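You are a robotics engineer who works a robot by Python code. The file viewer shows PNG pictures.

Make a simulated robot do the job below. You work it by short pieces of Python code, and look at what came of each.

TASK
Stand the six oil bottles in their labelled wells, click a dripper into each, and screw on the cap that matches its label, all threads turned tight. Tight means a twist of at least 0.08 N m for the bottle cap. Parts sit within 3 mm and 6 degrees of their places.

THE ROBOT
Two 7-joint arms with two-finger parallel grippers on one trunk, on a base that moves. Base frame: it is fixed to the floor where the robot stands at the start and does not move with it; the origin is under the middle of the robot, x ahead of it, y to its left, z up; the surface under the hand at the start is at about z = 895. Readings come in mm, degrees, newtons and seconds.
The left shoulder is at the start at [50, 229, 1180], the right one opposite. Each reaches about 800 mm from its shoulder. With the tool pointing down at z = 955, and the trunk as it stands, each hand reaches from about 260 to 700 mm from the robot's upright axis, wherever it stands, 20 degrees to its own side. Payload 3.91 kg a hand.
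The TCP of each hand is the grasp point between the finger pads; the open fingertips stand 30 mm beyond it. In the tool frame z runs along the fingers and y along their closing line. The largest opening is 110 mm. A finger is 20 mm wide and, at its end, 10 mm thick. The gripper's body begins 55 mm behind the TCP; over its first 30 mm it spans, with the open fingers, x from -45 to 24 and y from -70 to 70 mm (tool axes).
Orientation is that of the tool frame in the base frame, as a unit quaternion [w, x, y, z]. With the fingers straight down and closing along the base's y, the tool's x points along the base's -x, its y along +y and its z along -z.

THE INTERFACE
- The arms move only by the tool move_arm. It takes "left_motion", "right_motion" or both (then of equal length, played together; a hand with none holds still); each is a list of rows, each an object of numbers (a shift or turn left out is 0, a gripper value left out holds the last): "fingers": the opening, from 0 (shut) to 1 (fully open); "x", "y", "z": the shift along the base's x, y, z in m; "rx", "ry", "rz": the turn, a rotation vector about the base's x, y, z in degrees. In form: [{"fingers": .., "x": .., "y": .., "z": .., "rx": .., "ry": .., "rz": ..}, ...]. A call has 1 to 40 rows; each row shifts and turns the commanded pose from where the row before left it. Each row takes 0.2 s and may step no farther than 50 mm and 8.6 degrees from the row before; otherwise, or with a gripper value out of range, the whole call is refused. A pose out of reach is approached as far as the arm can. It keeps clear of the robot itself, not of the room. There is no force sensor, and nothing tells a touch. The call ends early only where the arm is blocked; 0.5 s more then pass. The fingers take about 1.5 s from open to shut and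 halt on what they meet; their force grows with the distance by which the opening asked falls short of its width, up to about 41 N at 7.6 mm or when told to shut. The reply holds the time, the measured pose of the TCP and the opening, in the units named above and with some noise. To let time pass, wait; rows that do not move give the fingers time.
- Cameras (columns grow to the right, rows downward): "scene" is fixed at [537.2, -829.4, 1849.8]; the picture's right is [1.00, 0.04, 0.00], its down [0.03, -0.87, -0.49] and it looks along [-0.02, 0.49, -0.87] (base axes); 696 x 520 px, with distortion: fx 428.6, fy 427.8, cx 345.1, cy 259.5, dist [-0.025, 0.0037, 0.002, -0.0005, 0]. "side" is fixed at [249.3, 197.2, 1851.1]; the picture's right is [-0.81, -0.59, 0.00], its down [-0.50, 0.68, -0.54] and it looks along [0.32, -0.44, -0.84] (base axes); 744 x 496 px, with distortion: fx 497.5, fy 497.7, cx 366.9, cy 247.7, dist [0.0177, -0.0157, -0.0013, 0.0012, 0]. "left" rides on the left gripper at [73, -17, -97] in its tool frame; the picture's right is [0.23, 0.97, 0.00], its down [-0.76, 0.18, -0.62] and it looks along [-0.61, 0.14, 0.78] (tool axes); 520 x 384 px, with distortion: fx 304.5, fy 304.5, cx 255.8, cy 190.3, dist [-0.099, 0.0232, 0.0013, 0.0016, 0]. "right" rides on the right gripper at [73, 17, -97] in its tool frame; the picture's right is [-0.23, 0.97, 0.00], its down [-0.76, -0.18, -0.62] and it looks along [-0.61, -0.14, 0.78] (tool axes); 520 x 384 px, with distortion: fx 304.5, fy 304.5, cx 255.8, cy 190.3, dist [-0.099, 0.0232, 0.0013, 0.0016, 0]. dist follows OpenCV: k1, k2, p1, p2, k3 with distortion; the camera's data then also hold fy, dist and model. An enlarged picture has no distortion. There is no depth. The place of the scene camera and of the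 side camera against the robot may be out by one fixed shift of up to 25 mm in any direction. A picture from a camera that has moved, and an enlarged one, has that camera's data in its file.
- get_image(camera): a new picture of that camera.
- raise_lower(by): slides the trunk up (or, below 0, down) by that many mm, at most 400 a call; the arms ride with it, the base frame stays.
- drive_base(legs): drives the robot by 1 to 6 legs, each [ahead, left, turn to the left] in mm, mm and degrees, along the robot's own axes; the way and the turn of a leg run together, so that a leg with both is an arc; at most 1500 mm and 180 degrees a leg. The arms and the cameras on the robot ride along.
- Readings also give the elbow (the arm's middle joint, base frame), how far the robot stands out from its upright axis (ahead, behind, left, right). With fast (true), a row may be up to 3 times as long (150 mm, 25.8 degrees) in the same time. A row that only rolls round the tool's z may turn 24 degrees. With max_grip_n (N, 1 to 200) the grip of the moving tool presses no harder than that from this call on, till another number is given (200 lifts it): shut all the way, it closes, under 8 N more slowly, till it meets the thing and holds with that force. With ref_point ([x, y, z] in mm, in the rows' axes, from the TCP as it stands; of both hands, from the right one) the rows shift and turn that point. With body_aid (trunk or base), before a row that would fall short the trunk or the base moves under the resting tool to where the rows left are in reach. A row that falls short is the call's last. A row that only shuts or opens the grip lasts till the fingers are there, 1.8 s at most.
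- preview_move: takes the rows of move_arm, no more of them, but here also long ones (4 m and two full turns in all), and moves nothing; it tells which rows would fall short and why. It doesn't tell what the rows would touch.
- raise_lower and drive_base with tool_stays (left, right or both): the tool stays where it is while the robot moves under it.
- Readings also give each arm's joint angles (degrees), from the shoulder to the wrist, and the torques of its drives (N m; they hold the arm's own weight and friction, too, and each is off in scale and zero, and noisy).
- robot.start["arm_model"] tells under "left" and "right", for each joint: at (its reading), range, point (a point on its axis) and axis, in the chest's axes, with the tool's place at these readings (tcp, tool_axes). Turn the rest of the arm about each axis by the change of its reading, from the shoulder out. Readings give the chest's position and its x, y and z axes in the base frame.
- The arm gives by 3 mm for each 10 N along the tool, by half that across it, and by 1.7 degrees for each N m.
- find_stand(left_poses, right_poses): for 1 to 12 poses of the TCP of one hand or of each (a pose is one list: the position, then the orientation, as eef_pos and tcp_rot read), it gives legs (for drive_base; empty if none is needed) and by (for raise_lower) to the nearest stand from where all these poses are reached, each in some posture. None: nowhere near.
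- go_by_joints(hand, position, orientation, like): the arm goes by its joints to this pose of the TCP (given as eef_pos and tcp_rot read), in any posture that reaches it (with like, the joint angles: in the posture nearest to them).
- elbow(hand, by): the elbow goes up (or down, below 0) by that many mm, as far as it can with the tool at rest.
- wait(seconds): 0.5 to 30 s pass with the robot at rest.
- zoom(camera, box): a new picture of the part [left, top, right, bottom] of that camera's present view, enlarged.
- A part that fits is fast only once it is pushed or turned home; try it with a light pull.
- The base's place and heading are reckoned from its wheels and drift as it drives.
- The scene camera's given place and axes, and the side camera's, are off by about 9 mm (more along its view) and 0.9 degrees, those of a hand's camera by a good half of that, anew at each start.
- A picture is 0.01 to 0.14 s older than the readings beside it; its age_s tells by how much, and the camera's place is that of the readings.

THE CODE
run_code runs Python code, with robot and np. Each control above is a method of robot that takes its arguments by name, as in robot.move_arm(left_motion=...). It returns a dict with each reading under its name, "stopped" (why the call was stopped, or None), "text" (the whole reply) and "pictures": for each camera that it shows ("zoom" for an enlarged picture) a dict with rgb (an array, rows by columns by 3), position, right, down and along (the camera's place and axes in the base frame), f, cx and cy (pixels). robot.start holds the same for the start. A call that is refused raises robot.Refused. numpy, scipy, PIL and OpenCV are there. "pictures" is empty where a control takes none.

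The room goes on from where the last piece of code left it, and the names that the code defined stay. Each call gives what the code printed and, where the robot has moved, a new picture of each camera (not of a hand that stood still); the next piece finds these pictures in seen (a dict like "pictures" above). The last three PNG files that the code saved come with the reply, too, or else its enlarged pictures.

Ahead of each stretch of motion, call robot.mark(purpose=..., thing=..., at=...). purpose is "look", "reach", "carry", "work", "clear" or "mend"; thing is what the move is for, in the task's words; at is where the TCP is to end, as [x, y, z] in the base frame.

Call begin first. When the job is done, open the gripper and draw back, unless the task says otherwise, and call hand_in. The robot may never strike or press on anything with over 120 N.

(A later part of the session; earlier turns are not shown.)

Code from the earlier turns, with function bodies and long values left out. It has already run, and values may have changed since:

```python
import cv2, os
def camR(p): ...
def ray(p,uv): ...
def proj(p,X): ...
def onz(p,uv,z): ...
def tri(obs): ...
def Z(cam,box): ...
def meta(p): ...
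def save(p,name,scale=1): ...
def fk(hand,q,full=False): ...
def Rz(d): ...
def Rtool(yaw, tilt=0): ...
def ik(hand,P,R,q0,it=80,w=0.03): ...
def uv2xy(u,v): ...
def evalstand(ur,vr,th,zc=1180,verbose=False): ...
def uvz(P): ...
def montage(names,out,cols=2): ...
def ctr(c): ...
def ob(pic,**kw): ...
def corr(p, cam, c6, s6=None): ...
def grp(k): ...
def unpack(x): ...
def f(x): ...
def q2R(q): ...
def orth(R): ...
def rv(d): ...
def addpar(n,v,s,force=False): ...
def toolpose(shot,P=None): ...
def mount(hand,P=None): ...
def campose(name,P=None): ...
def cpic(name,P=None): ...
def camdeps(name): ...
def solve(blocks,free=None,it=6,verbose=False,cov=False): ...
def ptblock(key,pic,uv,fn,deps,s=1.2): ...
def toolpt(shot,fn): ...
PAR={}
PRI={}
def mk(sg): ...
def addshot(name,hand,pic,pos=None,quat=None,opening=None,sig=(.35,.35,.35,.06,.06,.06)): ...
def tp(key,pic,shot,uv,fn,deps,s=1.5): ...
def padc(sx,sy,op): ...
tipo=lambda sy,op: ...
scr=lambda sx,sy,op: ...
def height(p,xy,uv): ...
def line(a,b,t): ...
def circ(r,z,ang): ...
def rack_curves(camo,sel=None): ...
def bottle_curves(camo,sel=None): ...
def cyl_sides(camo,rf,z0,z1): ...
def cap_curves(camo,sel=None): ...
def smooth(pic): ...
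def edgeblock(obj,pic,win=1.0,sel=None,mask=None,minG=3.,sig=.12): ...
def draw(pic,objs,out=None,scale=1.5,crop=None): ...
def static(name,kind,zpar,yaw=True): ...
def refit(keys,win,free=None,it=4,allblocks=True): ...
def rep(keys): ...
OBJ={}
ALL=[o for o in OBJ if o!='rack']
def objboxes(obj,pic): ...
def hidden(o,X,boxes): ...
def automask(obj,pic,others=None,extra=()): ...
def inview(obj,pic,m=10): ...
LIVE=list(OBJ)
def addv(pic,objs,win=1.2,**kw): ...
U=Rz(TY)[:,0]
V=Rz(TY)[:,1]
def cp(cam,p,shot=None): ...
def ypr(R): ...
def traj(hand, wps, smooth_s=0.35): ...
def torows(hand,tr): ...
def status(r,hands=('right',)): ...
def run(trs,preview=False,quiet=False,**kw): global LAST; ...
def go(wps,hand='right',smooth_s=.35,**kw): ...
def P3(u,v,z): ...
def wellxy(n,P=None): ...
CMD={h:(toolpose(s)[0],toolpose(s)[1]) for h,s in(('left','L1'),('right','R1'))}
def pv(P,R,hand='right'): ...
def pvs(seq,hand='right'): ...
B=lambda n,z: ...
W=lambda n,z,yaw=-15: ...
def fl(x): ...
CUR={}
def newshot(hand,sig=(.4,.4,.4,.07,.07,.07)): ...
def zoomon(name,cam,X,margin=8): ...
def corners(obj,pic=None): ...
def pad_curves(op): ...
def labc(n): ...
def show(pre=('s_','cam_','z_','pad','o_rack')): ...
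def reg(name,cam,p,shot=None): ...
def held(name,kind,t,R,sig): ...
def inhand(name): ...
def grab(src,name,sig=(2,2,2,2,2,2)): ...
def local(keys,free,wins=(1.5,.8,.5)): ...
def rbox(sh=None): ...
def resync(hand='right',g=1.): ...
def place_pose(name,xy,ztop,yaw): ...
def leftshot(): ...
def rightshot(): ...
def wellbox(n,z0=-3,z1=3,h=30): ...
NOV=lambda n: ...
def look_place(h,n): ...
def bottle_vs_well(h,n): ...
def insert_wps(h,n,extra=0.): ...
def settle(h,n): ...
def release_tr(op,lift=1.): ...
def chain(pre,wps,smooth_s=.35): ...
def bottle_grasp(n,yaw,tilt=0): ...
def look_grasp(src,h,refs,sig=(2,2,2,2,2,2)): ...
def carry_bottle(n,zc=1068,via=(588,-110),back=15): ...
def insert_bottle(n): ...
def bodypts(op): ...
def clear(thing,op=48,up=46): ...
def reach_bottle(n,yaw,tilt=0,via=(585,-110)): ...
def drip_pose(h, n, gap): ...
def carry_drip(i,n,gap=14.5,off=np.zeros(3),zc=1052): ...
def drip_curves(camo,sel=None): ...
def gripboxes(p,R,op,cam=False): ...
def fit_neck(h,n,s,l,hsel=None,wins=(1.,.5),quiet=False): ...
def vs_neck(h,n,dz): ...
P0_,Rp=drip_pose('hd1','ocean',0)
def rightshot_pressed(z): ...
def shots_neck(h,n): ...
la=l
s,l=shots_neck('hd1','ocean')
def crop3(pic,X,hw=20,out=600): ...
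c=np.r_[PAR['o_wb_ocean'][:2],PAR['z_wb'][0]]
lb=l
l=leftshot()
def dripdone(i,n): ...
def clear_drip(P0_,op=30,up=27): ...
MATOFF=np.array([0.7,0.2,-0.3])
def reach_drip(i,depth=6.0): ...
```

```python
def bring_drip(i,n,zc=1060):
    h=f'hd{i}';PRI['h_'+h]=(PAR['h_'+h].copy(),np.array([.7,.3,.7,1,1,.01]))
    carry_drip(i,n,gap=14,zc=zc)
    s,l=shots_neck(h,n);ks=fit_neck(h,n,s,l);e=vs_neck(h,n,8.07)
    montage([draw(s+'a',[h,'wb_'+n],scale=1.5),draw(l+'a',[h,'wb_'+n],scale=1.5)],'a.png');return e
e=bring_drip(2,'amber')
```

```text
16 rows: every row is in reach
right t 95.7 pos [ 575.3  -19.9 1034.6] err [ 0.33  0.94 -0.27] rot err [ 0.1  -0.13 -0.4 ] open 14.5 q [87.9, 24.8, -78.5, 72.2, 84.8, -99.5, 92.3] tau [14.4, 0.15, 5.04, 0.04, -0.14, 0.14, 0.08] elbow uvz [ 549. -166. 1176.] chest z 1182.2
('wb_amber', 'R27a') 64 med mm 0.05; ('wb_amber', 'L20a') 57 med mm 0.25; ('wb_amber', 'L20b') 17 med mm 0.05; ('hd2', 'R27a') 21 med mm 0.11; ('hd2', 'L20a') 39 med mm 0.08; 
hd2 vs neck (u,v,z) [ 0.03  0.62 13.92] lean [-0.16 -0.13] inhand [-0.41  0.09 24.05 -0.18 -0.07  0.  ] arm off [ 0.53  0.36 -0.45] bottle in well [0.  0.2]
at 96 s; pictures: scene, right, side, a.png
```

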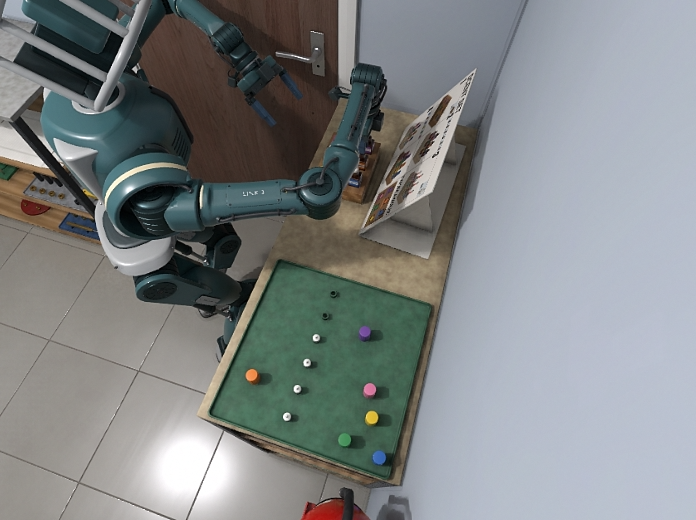

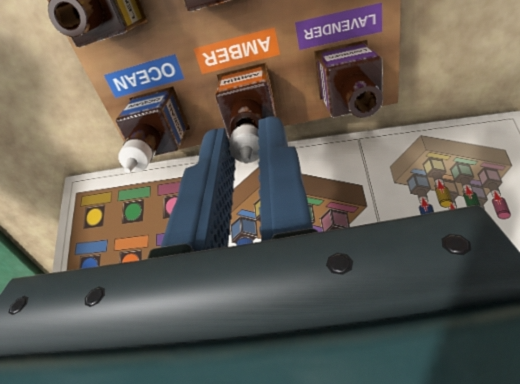

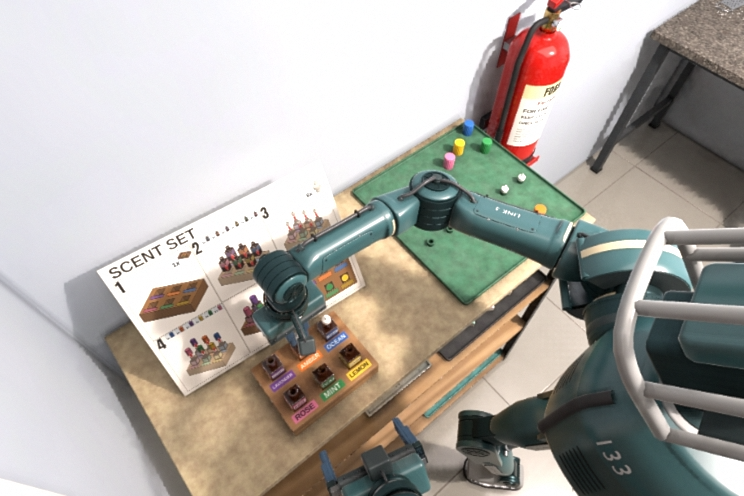

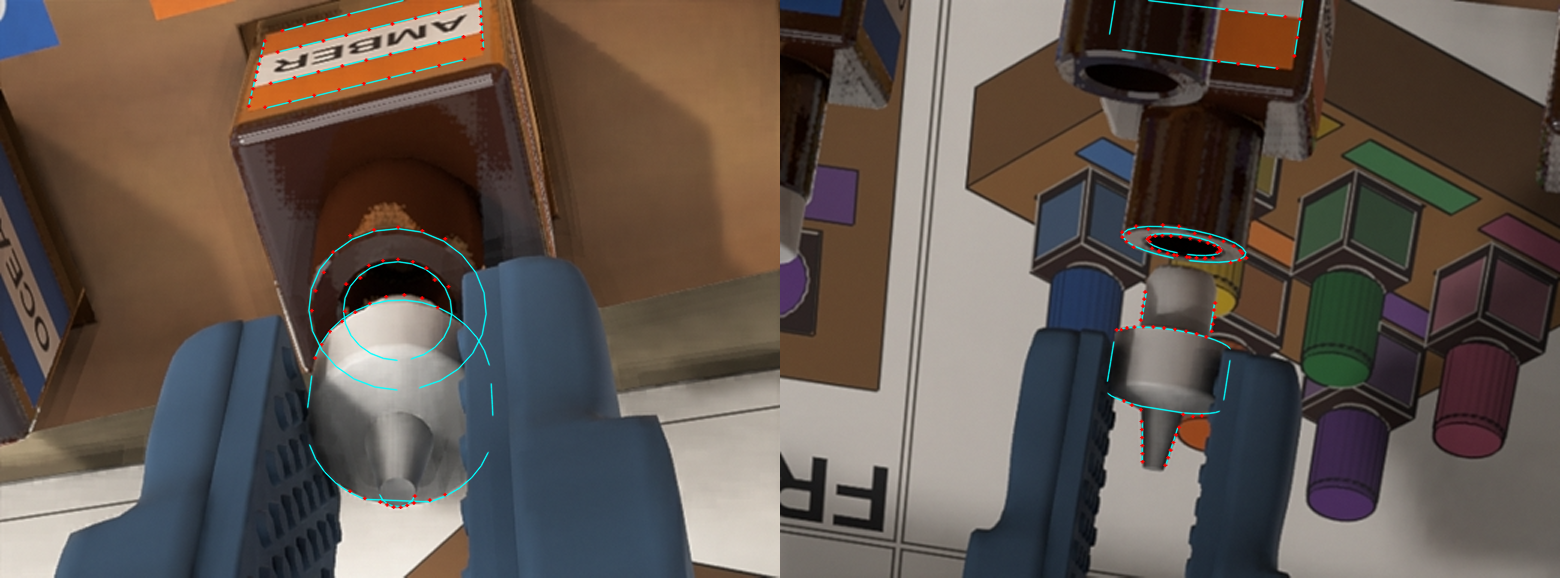

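```python
def press_drip(i,n):
    h=f'hd{i}';resync(g=1.);P0_,Rp=drip_pose(h,n,0);la=CUR['left']
    robot.mark(purpose='work',thing=f'dripper, clicked into the {n} bottle',at=[float(x) for x in P0_])
    go([dict(p=P0_+[0,0,11.5],R=Rp,t=.25),dict(p=P0_+[0,0,3],v=24),dict(p=P0_-[0,0,5.5],v=15)],smooth_s=.2)
    c=np.r_[PAR['o_wb_'+n][:2],PAR['z_wb'][0]]
    l1=leftshot();zoomon(l1+'a','left',[c+[0,0,22],c-[0,0,40]],3)
    zerr=LAST['right_eef_pos'][2]-P0_[2];print('pressed: above the seat by',round(zerr,1))
    if zerr>2.5:
        montage([crop3(l1+'a',c)],'a.png');raise RuntimeError('not down')
    go([dict(p=P0_+[0,0,3.3],v=22)],smooth_s=.2)
    l2=leftshot();zoomon(l2+'a','left',[c+[0,0,22],c-[0,0,40]],3)
    montage([crop3(l1+'a',c,25),crop3(l2+'a',c,25)],'a.png');return P0_
P0_=press_drip(2,'amber')
```

```text
resync [ 0.53  0.36 -0.45] [ 0.03 -0.23 -0.39]
right t 97.2 pos [ 575.4  -21.6 1020.7] err [-0.04 -0.55  5.7 ] rot err [ 0.18 -0.37  0.05] open 14.5 q [86.5, 25.1, -78.7, 73.0, 83.8, -98.1, 92.0] tau [9.74, -0.51, 2.8, -0.34, -0.02, 0.27, 0.05] elbow uvz [ 548. -171. 1170.] chest z 1181.1
pressed: above the seat by 0.2
right t 98.2 pos [ 574.3  -21.  1023.1] err [-1.14  0.05 -0.7 ] rot err [ 0.1  -0.13  0.18] open 14.5 q [86.7, 25.1, -78.5, 72.9, 84.0, -98.7, 91.9] tau [14.99, 0.79, 5.26, 0.07, -0.16, 0.05, 0.1] elbow uvz [ 549. -172. 1171.] chest z 1183.7
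at 98 s; pictures: scene, right, side, a.png
```

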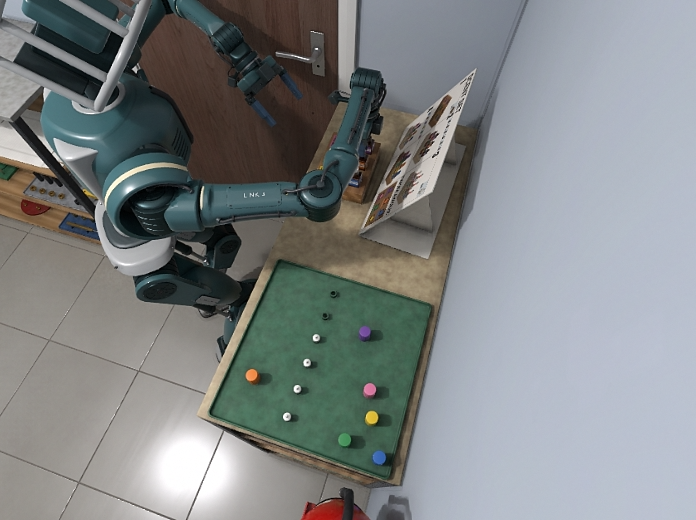

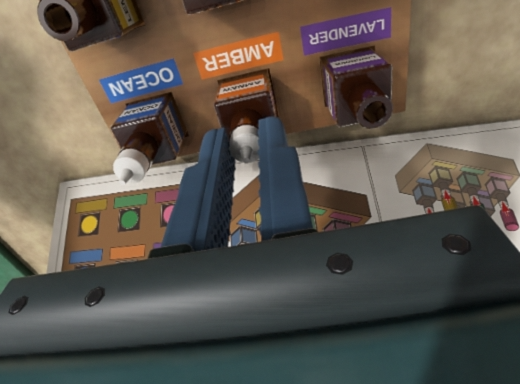

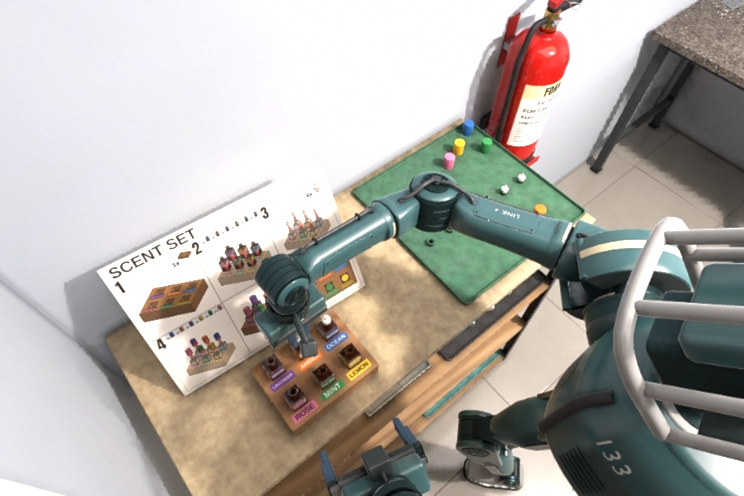

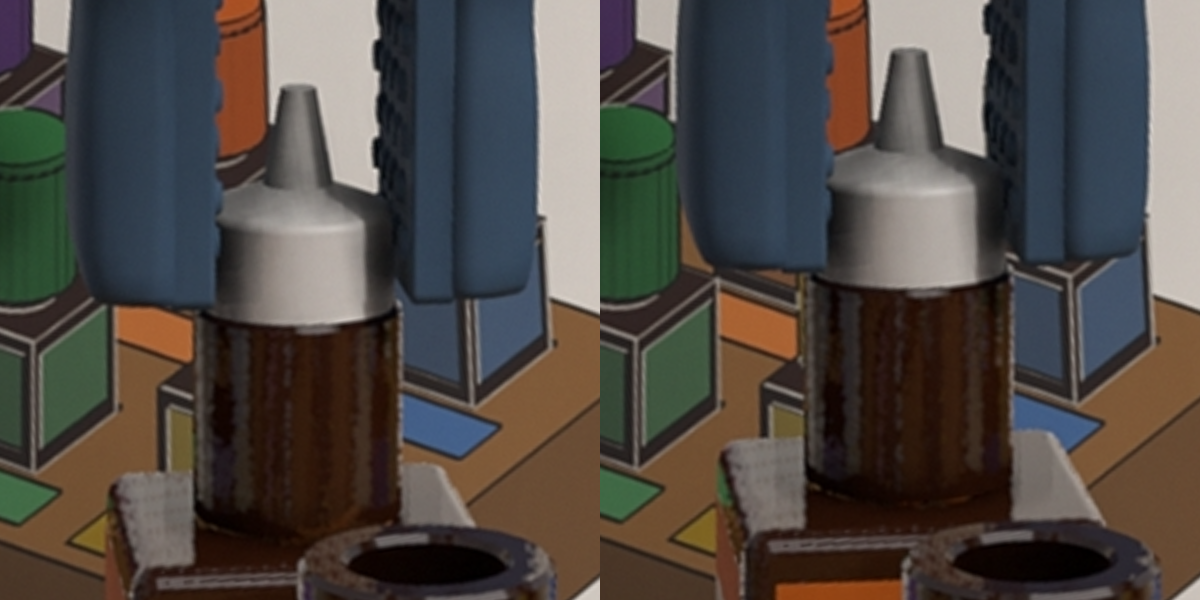

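```python
clear_drip(P0_);dripdone(2,'amber')
reach_drip(3)
t,_=inhand('hd3');assert 13<LAST['right_opening']<16.5 and abs(t[0])<2.5 and 22.5<t[2]<25.5
e=bring_drip(3,'lavender')
```

```text
17 rows: every row is in reach
right t 104.9 pos [ 483.3 -516.7  942.7] err [-1.49 -0.56  0.91] rot err [ 0.21 -0.14  0.18] open 14.6 q [76.1, 115.4, -91.2, 118.3, 88.8, -74.9, 47.8] tau [0.14, 3.08, 5.04, -0.56, -0.12, 0.06, 0.1] elbow uvz [ 394. -574. 1208.] chest z 1183.0
('hd3', 'R28a') 22 med mm 0.06; ('d4', 'R28b') 49 med mm 0.07; ('d5', 'R28b') 49 med mm 0.07; 
in hand [-1.3   0.   25.03] [-0.28  0.05  0.  ] arm off [-0.51 -0.24  0.94]
19 rows: every row is in reach
right t 109.2 pos [ 591.3   39.2 1035.8] err [0.61 0.39 0.33] rot err [ 0.21 -0.14  0.18] open 14.6 q [89.5, 11.1, -78.5, 51.3, 82.4, -98.4, 84.5] tau [15.32, -0.22, 3.99, -0.16, -0.15, 0.11, 0.07] elbow uvz [ 514. -106. 1186.] chest z 1182.4
('wb_lavender', 'R29a') 65 med mm 0.03; ('wb_lavender', 'L23a') 48 med mm 0.25; ('wb_lavender', 'L23b') 3 med mm 0.23; ('hd3', 'R29a') 20 med mm 0.1; ('hd3', 'L23a') 43 med mm 0.08; 
hd3 vs neck (u,v,z) [-0.07 -0.02 14.61] lean [ 0.18 -0.2 ] inhand [-1.22 -0.07 25.16 -0.22  0.09  0.  ] arm off [ 0.17 -0.06  0.75] bottle in well [0.2 0. ]
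at 109 s; pictures: scene, right, side, a.png
```

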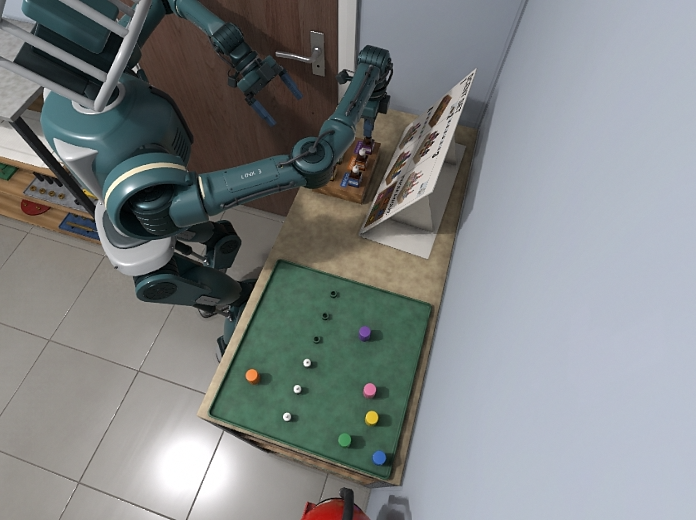

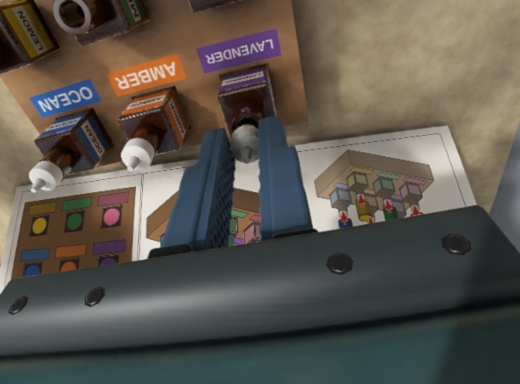

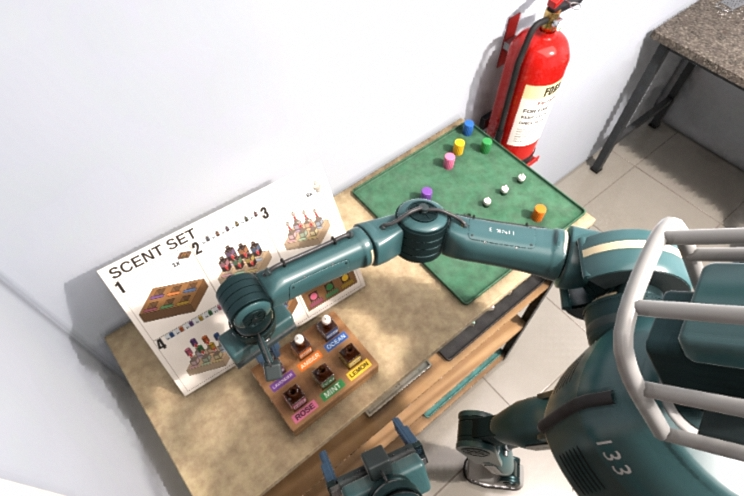

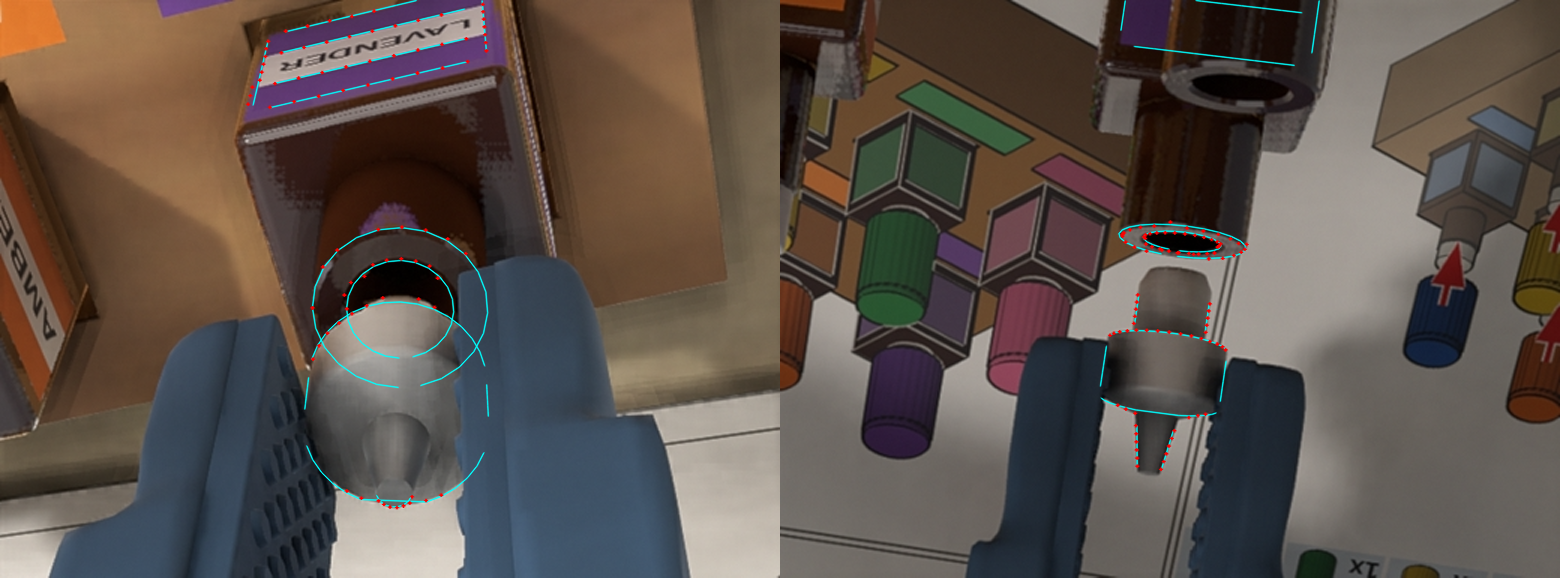

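```python
P0_=press_drip(3,'lavender')
```

```text
resync [ 0.17 -0.06  0.75] [ 0.19 -0.09  0.19]
right t 110.7 pos [ 589.6   38.8 1022. ] err [-1.39 -0.06  5.89] rot err [ 0.3  -0.39  0.18] open 14.6 q [88.0, 11.4, -78.7, 52.0, 81.4, -97.0, 84.7] tau [10.47, -0.49, 2.13, -0.42, -0.05, 0.17, 0.04] elbow uvz [ 514. -108. 1175.] chest z 1182.8
pressed: above the seat by 0.4
right t 111.7 pos [ 590.6   39.4 1024.1] err [-0.39  0.54 -0.81] rot err [ 0.23 -0.03  0.18] open 14.6 q [88.2, 11.3, -78.4, 51.8, 81.6, -97.6, 84.6] tau [16.44, 0.03, 4.13, 0.15, -0.1, 0.03, 0.09] elbow uvz [ 514. -110. 1176.] chest z 1181.9
at 112 s; pictures: scene, right, side, a.png
```

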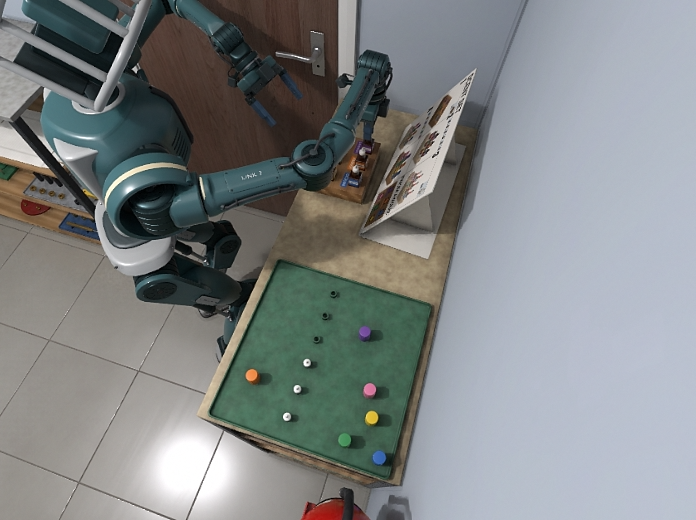

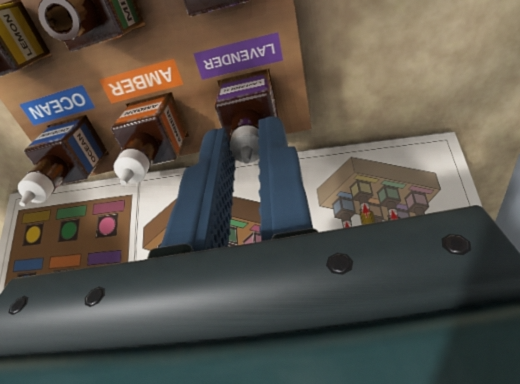

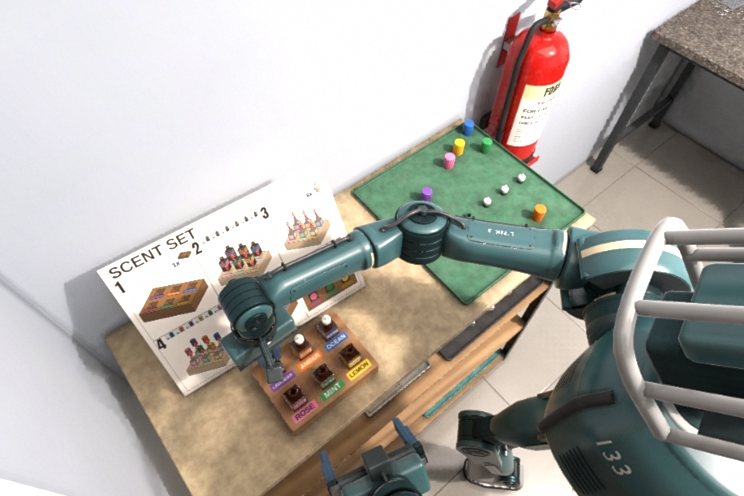

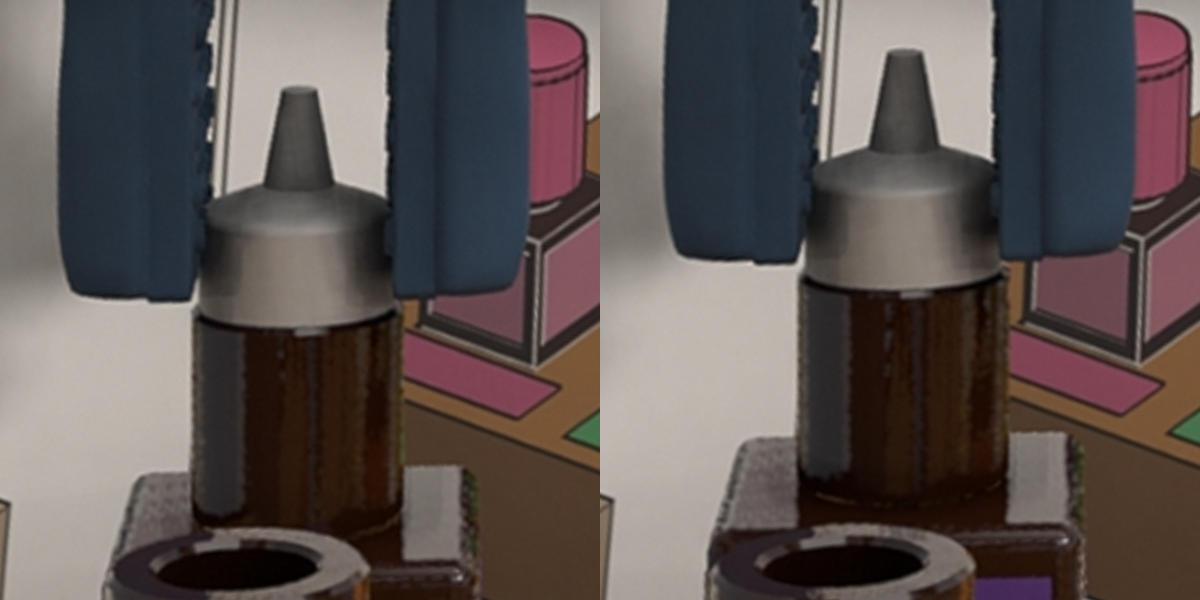

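```python
MATOFF=np.array([0.1,0.1,0.1])
clear_drip(P0_);dripdone(3,'lavender')
reach_drip(4)
t,_=inhand('hd4');assert 13<LAST['right_opening']<16.5 and abs(t[0])<2.5 and 22.5<t[2]<25.5
e=bring_drip(4,'lemon',zc=1050)
```

```text
19 rows: every row is in reach
right t 118.2 pos [ 467.1 -574.1  941.2] err [-2.07 -0.26 -0.19] rot err [-0.13 -0.1   0.18] open 14.5 q [76.5, 122.3, -93.4, 114.2, 90.4, -73.6, 36.5] tau [-1.23, 3.04, 4.93, -0.86, -0.15, 0.03, 0.11] elbow uvz [ 357. -590. 1219.] chest z 1181.7
('hd4', 'R30a') 22 med mm 0.02; ('d5', 'R30b') 49 med mm 0.07; ('d6', 'R30b') 49 med mm 0.07; 
in hand [-1.6  -0.15 24.16] [-0.18  0.3  -0.  ] arm off [-1.02  0.    0.04]
17 rows: every row is in reach
right t 122.1 pos [ 487.7  -62.4 1034.3] err [-1.08 -0.58 -0.31] rot err [-0.13 -0.1   0.18] open 14.4 q [85.2, 34.1, -75.4, 99.5, 87.9, -102.5, 109.6] tau [12.04, 0.6, 5.35, -0.51, -0.16, 0.12, 0.1] elbow uvz [ 567. -214. 1163.] chest z 1179.2
('wb_lemon', 'R31a') 59 med mm 0.04; ('wb_lemon', 'L26a') 69 med mm 0.18; ('wb_lemon', 'L26b') 106 med mm 0.06; ('hd4', 'R31a') 19 med mm 0.12; ('hd4', 'L26a') 30 med mm 0.06; 
hd4 vs neck (u,v,z) [-1.41 -0.49 15.05] lean [0.6  0.09] inhand [-1.1   0.   23.47  0.11  0.63  0.  ] arm off [-0.86 -0.27  0.36] bottle in well [0.17 0.05]
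at 122 s; pictures: scene, right, side, a.png
```

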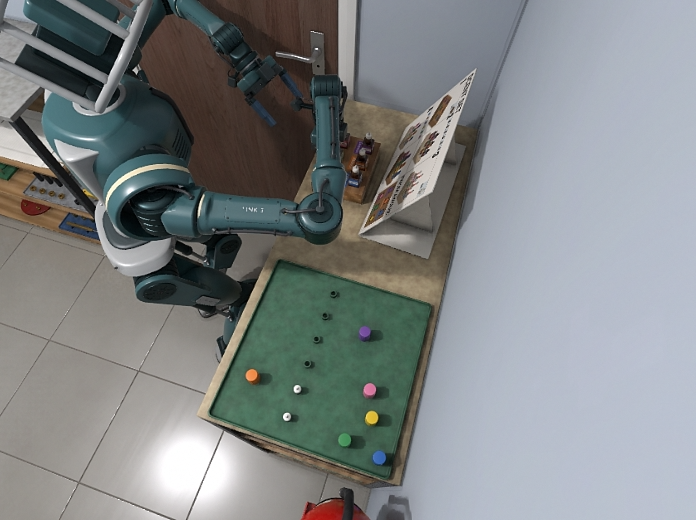

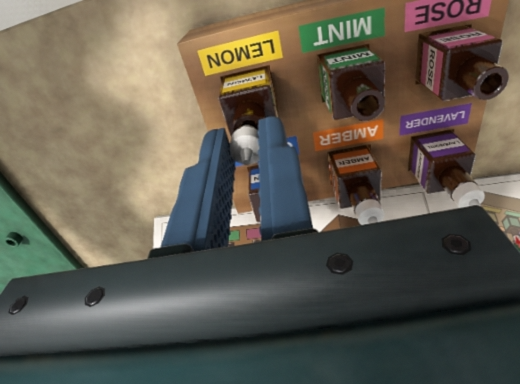

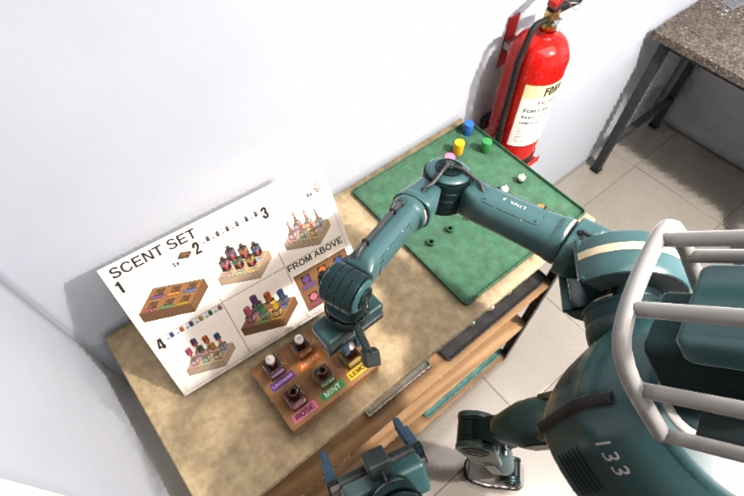

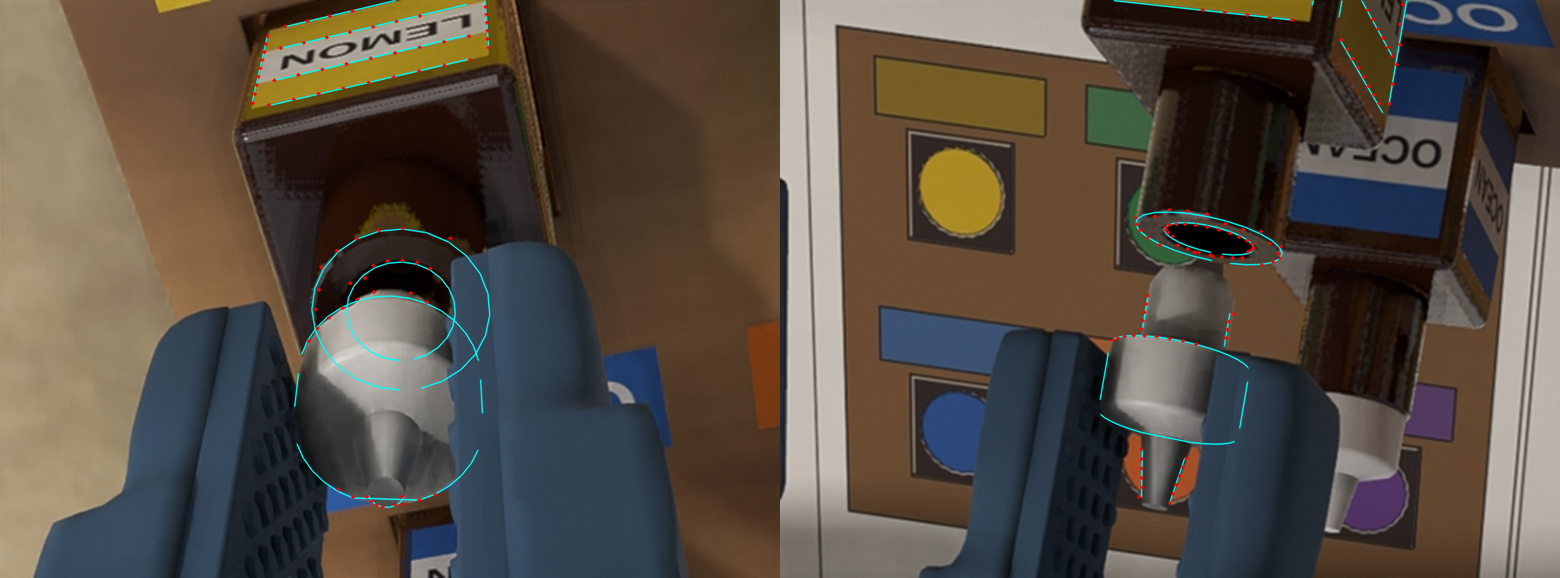

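```python
P0_=press_drip(4,'lemon')
```

```text
resync [-0.86 -0.27  0.36] [-0.11 -0.06  0.13]
right t 123.7 pos [ 489.3  -60.6 1019.2] err [-0.15  1.45  4.78] rot err [-0.03 -0.23  0.05] open 14.4 q [83.8, 34.4, -77.0, 99.6, 86.3, -100.3, 109.1] tau [7.01, 0.21, 2.06, -0.36, -0.29, 0.56, 0.1] elbow uvz [ 568. -218. 1158.] chest z 1181.0
pressed: above the seat by -0.7
right t 124.8 pos [ 488.8  -61.7 1019.9] err [-0.65  0.35 -3.32] rot err [-0.23  0.03  0.18] open 14.4 q [84.0, 34.4, -76.8, 99.6, 86.7, -100.7, 109.2] tau [13.15, 0.17, 5.81, -0.26, -0.1, 0.05, 0.09] elbow uvz [ 566. -219. 1159.] chest z 1180.5
at 125 s; pictures: scene, right, side, a.png
```

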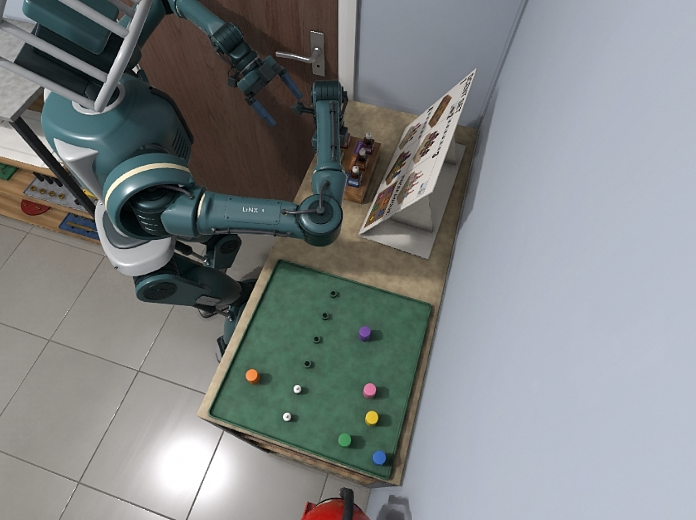

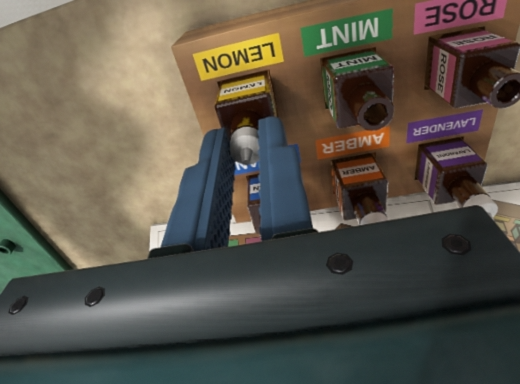

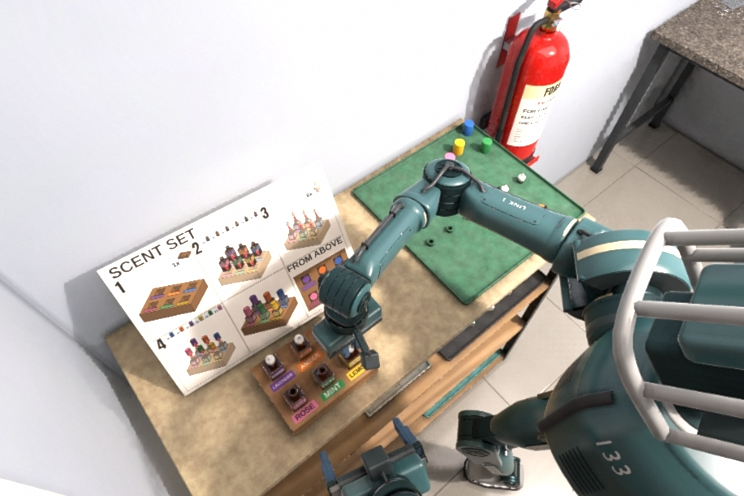

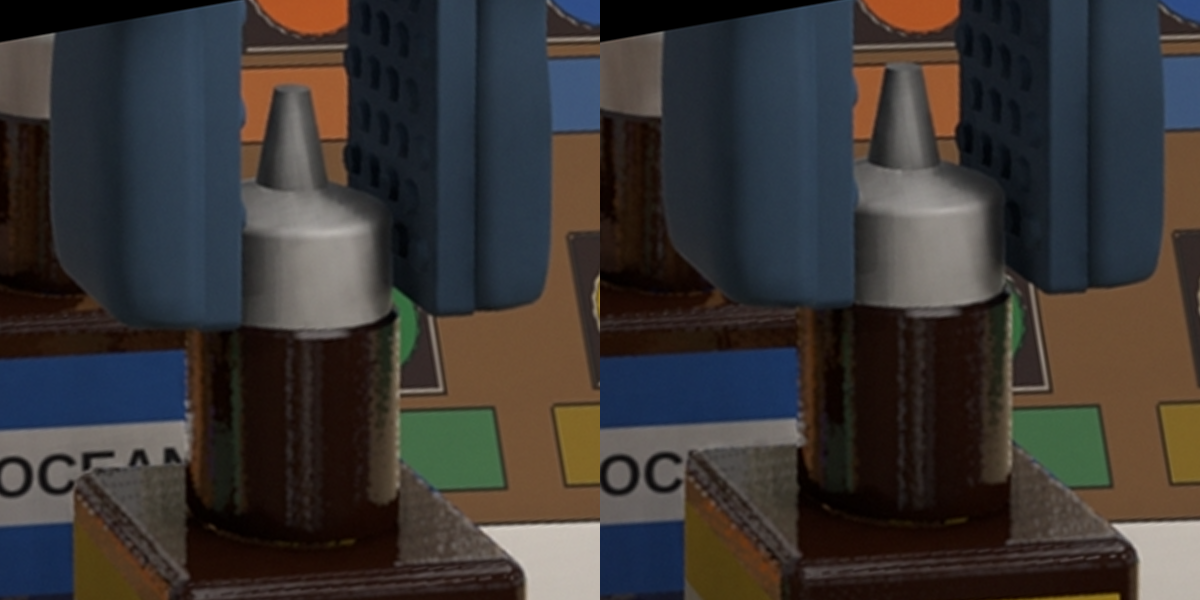

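```python
MATOFF=np.array([-0.2,0.2,-0.3])
clear_drip(P0_);dripdone(4,'lemon')
reach_drip(5)
t,_=inhand('hd5');assert 13<LAST['right_opening']<16.5 and abs(t[0])<2.5 and 22.5<t[2]<25.5
e=bring_drip(5,'mint',zc=1062)
```

```text
18 rows: every row is in reach
right t 131.3 pos [ 452.2 -632.   941.3] err [-1.08 -0.29 -0.49] rot err [-0.11  0.01 -0.29] open 14.8 q [77.2, 127.5, -94.4, 108.0, 92.9, -73.9, 25.0] tau [-2.96, 3.4, 5.26, -0.87, -0.04, -0.03, 0.12] elbow uvz [ 332. -596. 1214.] chest z 1177.6
('hd5', 'R32a') 22 med mm 0.04; ('d6', 'R32b') 49 med mm 0.04; 
in hand [-1.03 -0.15 24.18] [-0.2   0.31 -0.  ] arm off [-0.31  0.37 -0.37]
20 rows: every row is in reach
right t 135.7 pos [ 505.7   -2.2 1033.2] err [ 0.47 -0.07 -1.43] rot err [ 0.14  0.21 -0.29] open 14.7 q [89.0, 23.7, -80.4, 84.3, 88.3, -99.0, 105.6] tau [13.08, -0.21, 5.27, -0.54, -0.18, 0.14, 0.06] elbow uvz [ 551. -164. 1178.] chest z 1178.7
('wb_mint', 'R33a') 61 med mm 0.08; ('wb_mint', 'L29a') 45 med mm 0.23; ('wb_mint', 'L29b') 54 med mm 0.06; ('hd5', 'R33a') 22 med mm 0.06; ('hd5', 'L29a') 38 med mm 0.07; 
hd5 vs neck (u,v,z) [-0.58  0.21 13.53] lean [ 0.28 -0.71] inhand [-0.32  0.08 23.22 -0.41  0.14 -0.  ] arm off [ 0.27 -0.15 -1.43] bottle in well [-0.07  0.03]
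at 136 s; pictures: scene, right, side, a.png
```

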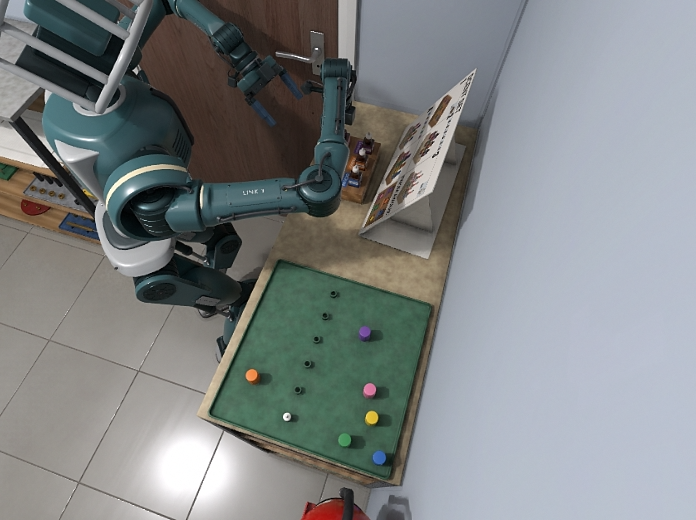

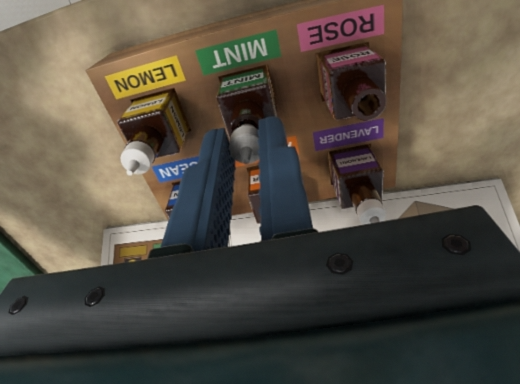

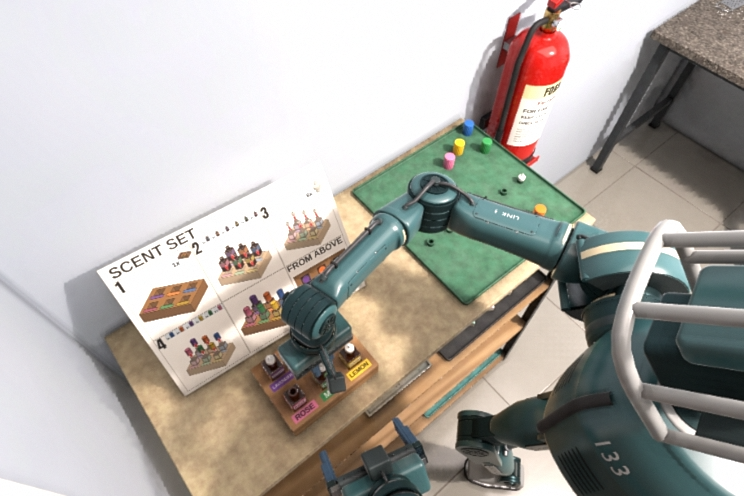

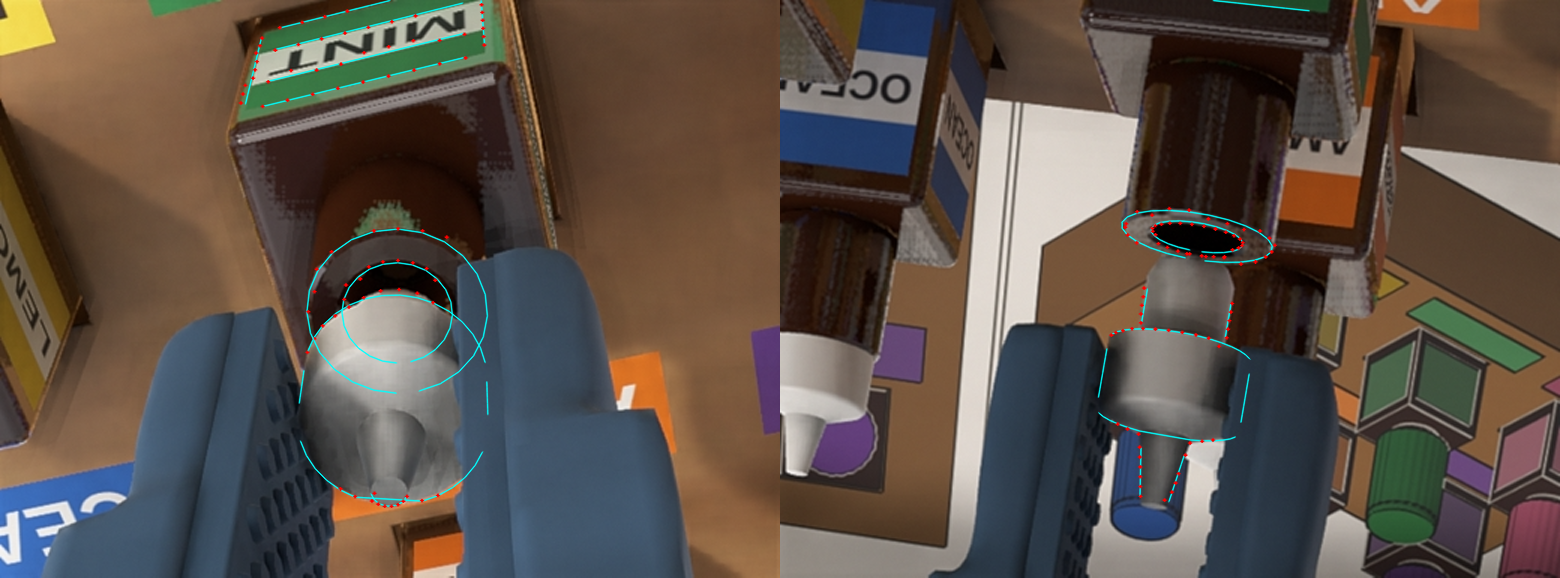

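```python
P0_=press_drip(5,'mint')
```

```text
resync [ 0.27 -0.15 -1.43] [ 0.12  0.07 -0.26]
right t 137.3 pos [ 505.2   -1.5 1020. ] err [-0.76  1.09  5.84] rot err [ 0.23 -0.03  0.18] open 14.7 q [87.6, 23.9, -80.8, 84.6, 87.0, -97.8, 105.1] tau [7.77, 0.28, 2.23, -0.11, -0.11, 0.49, 0.09] elbow uvz [ 549. -164. 1170.] chest z 1178.3
pressed: above the seat by 0.3
right t 138.3 pos [ 505.4   -2.5 1022.6] err [-0.56  0.09 -0.36] rot err [0.13 0.1  0.18] open 14.7 q [87.8, 23.9, -80.5, 84.6, 87.4, -98.2, 105.1] tau [14.26, 0.6, 5.59, -0.1, -0.11, 0.04, 0.15] elbow uvz [ 549. -163. 1168.] chest z 1177.7
at 138 s; pictures: scene, right, side, a.png
```

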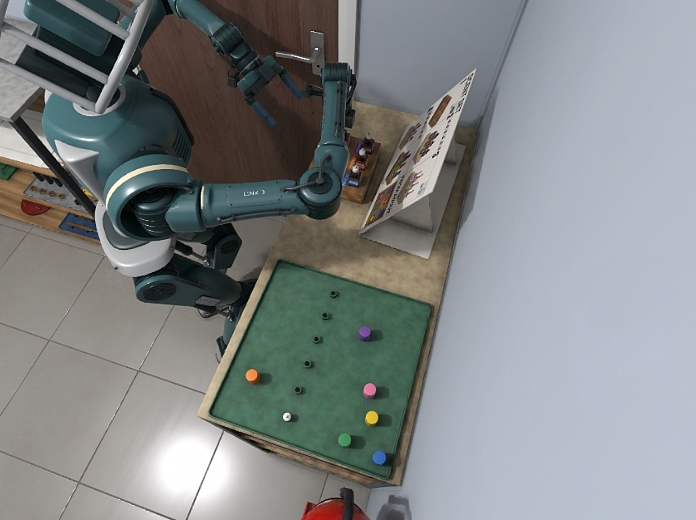

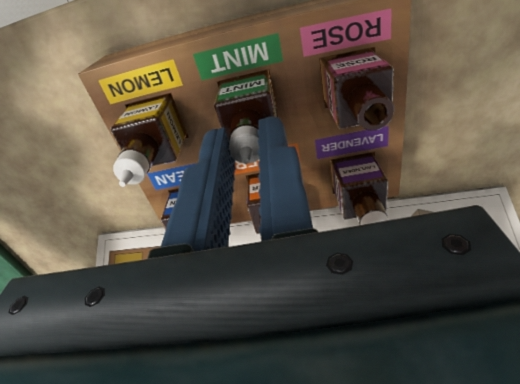

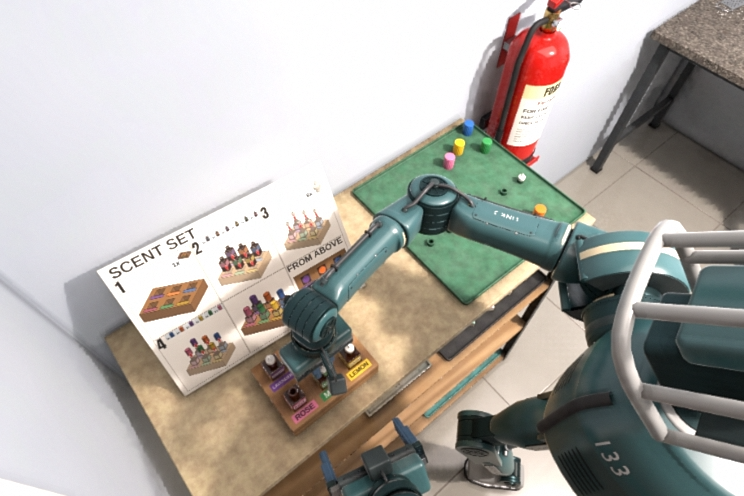

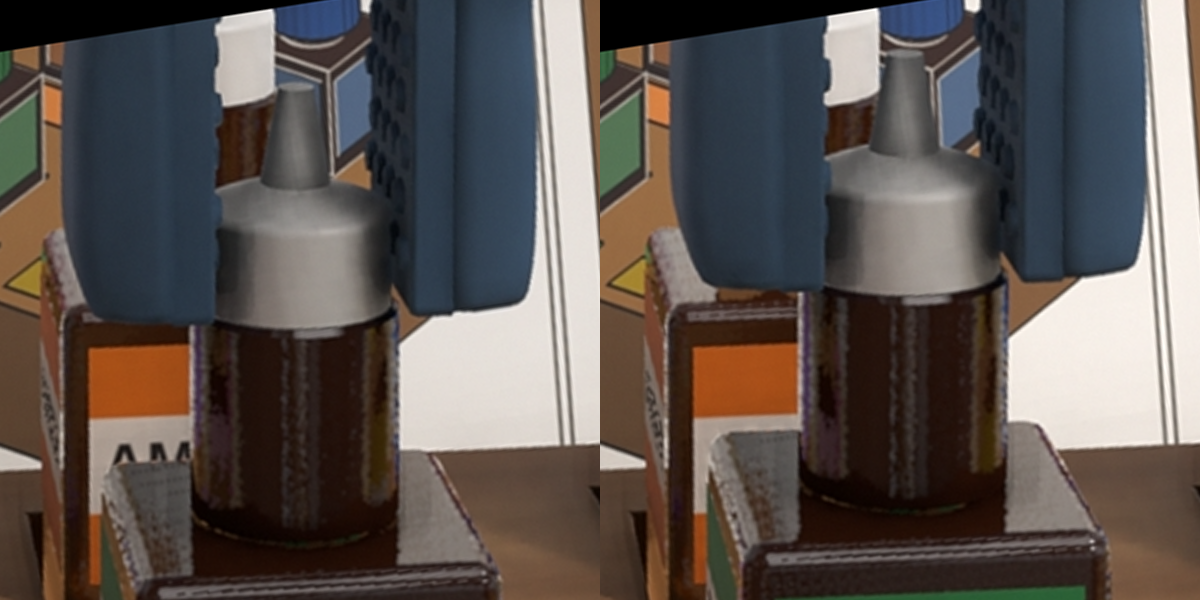

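```python
MATOFF=np.array([-0.4,0.3,0.7])
clear_drip(P0_);dripdone(5,'mint')
reach_drip(6)
t,_=inhand('hd6');assert 13<LAST['right_opening']<16.5 and abs(t[0])<2.5 and 22.5<t[2]<25.5
e=bring_drip(6,'rose',zc=1062)
```

```text
21 rows: every row is in reach
right t 145.3 pos [ 435.9 -689.5  940.4] err [-1.37  0.03 -0.39] rot err [-0.24 -0.08  0.18] open 15.0 q [86.3, 131.0, -98.1, 99.8, 90.4, -78.8, 13.4] tau [-3.91, 1.73, 5.5, -0.28, -0.13, 0.09, 0.09] elbow uvz [ 307. -601. 1188.] chest z 1179.9
('hd6', 'R34a') 22 med mm 0.06; 
in hand [-0.84  0.01 23.23] [0.11 0.06 0.  ] arm off [-0.27  0.17 -0.07]
23 rows: every row is in reach
right t 150.3 pos [ 521.3   58.7 1032.8] err [-0.9   0.86 -0.88] rot err [0.03 0.23 0.18] open 14.9 q [89.3, 11.1, -79.9, 65.1, 85.3, -98.8, 98.4] tau [14.47, 0.81, 4.59, -0.14, -0.19, 0.15, 0.12] elbow uvz [ 514. -105. 1183.] chest z 1180.4
('wb_rose', 'R35a') 56 med mm 0.04; ('wb_rose', 'L32a') 46 med mm 0.24; ('wb_rose', 'L32b') 54 med mm 0.04; ('hd6', 'R35a') 21 med mm 0.05; ('hd6', 'L32a') 42 med mm 0.07; 
hd6 vs neck (u,v,z) [-1.5   0.85 14.03] lean [0.68 0.25] inhand [-0.69  0.09 23.13  0.41  0.41  0.  ] arm off [-0.8   1.03 -0.07] bottle in well [0.59 0.48]
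at 150 s; pictures: scene, right, side, a.png
```

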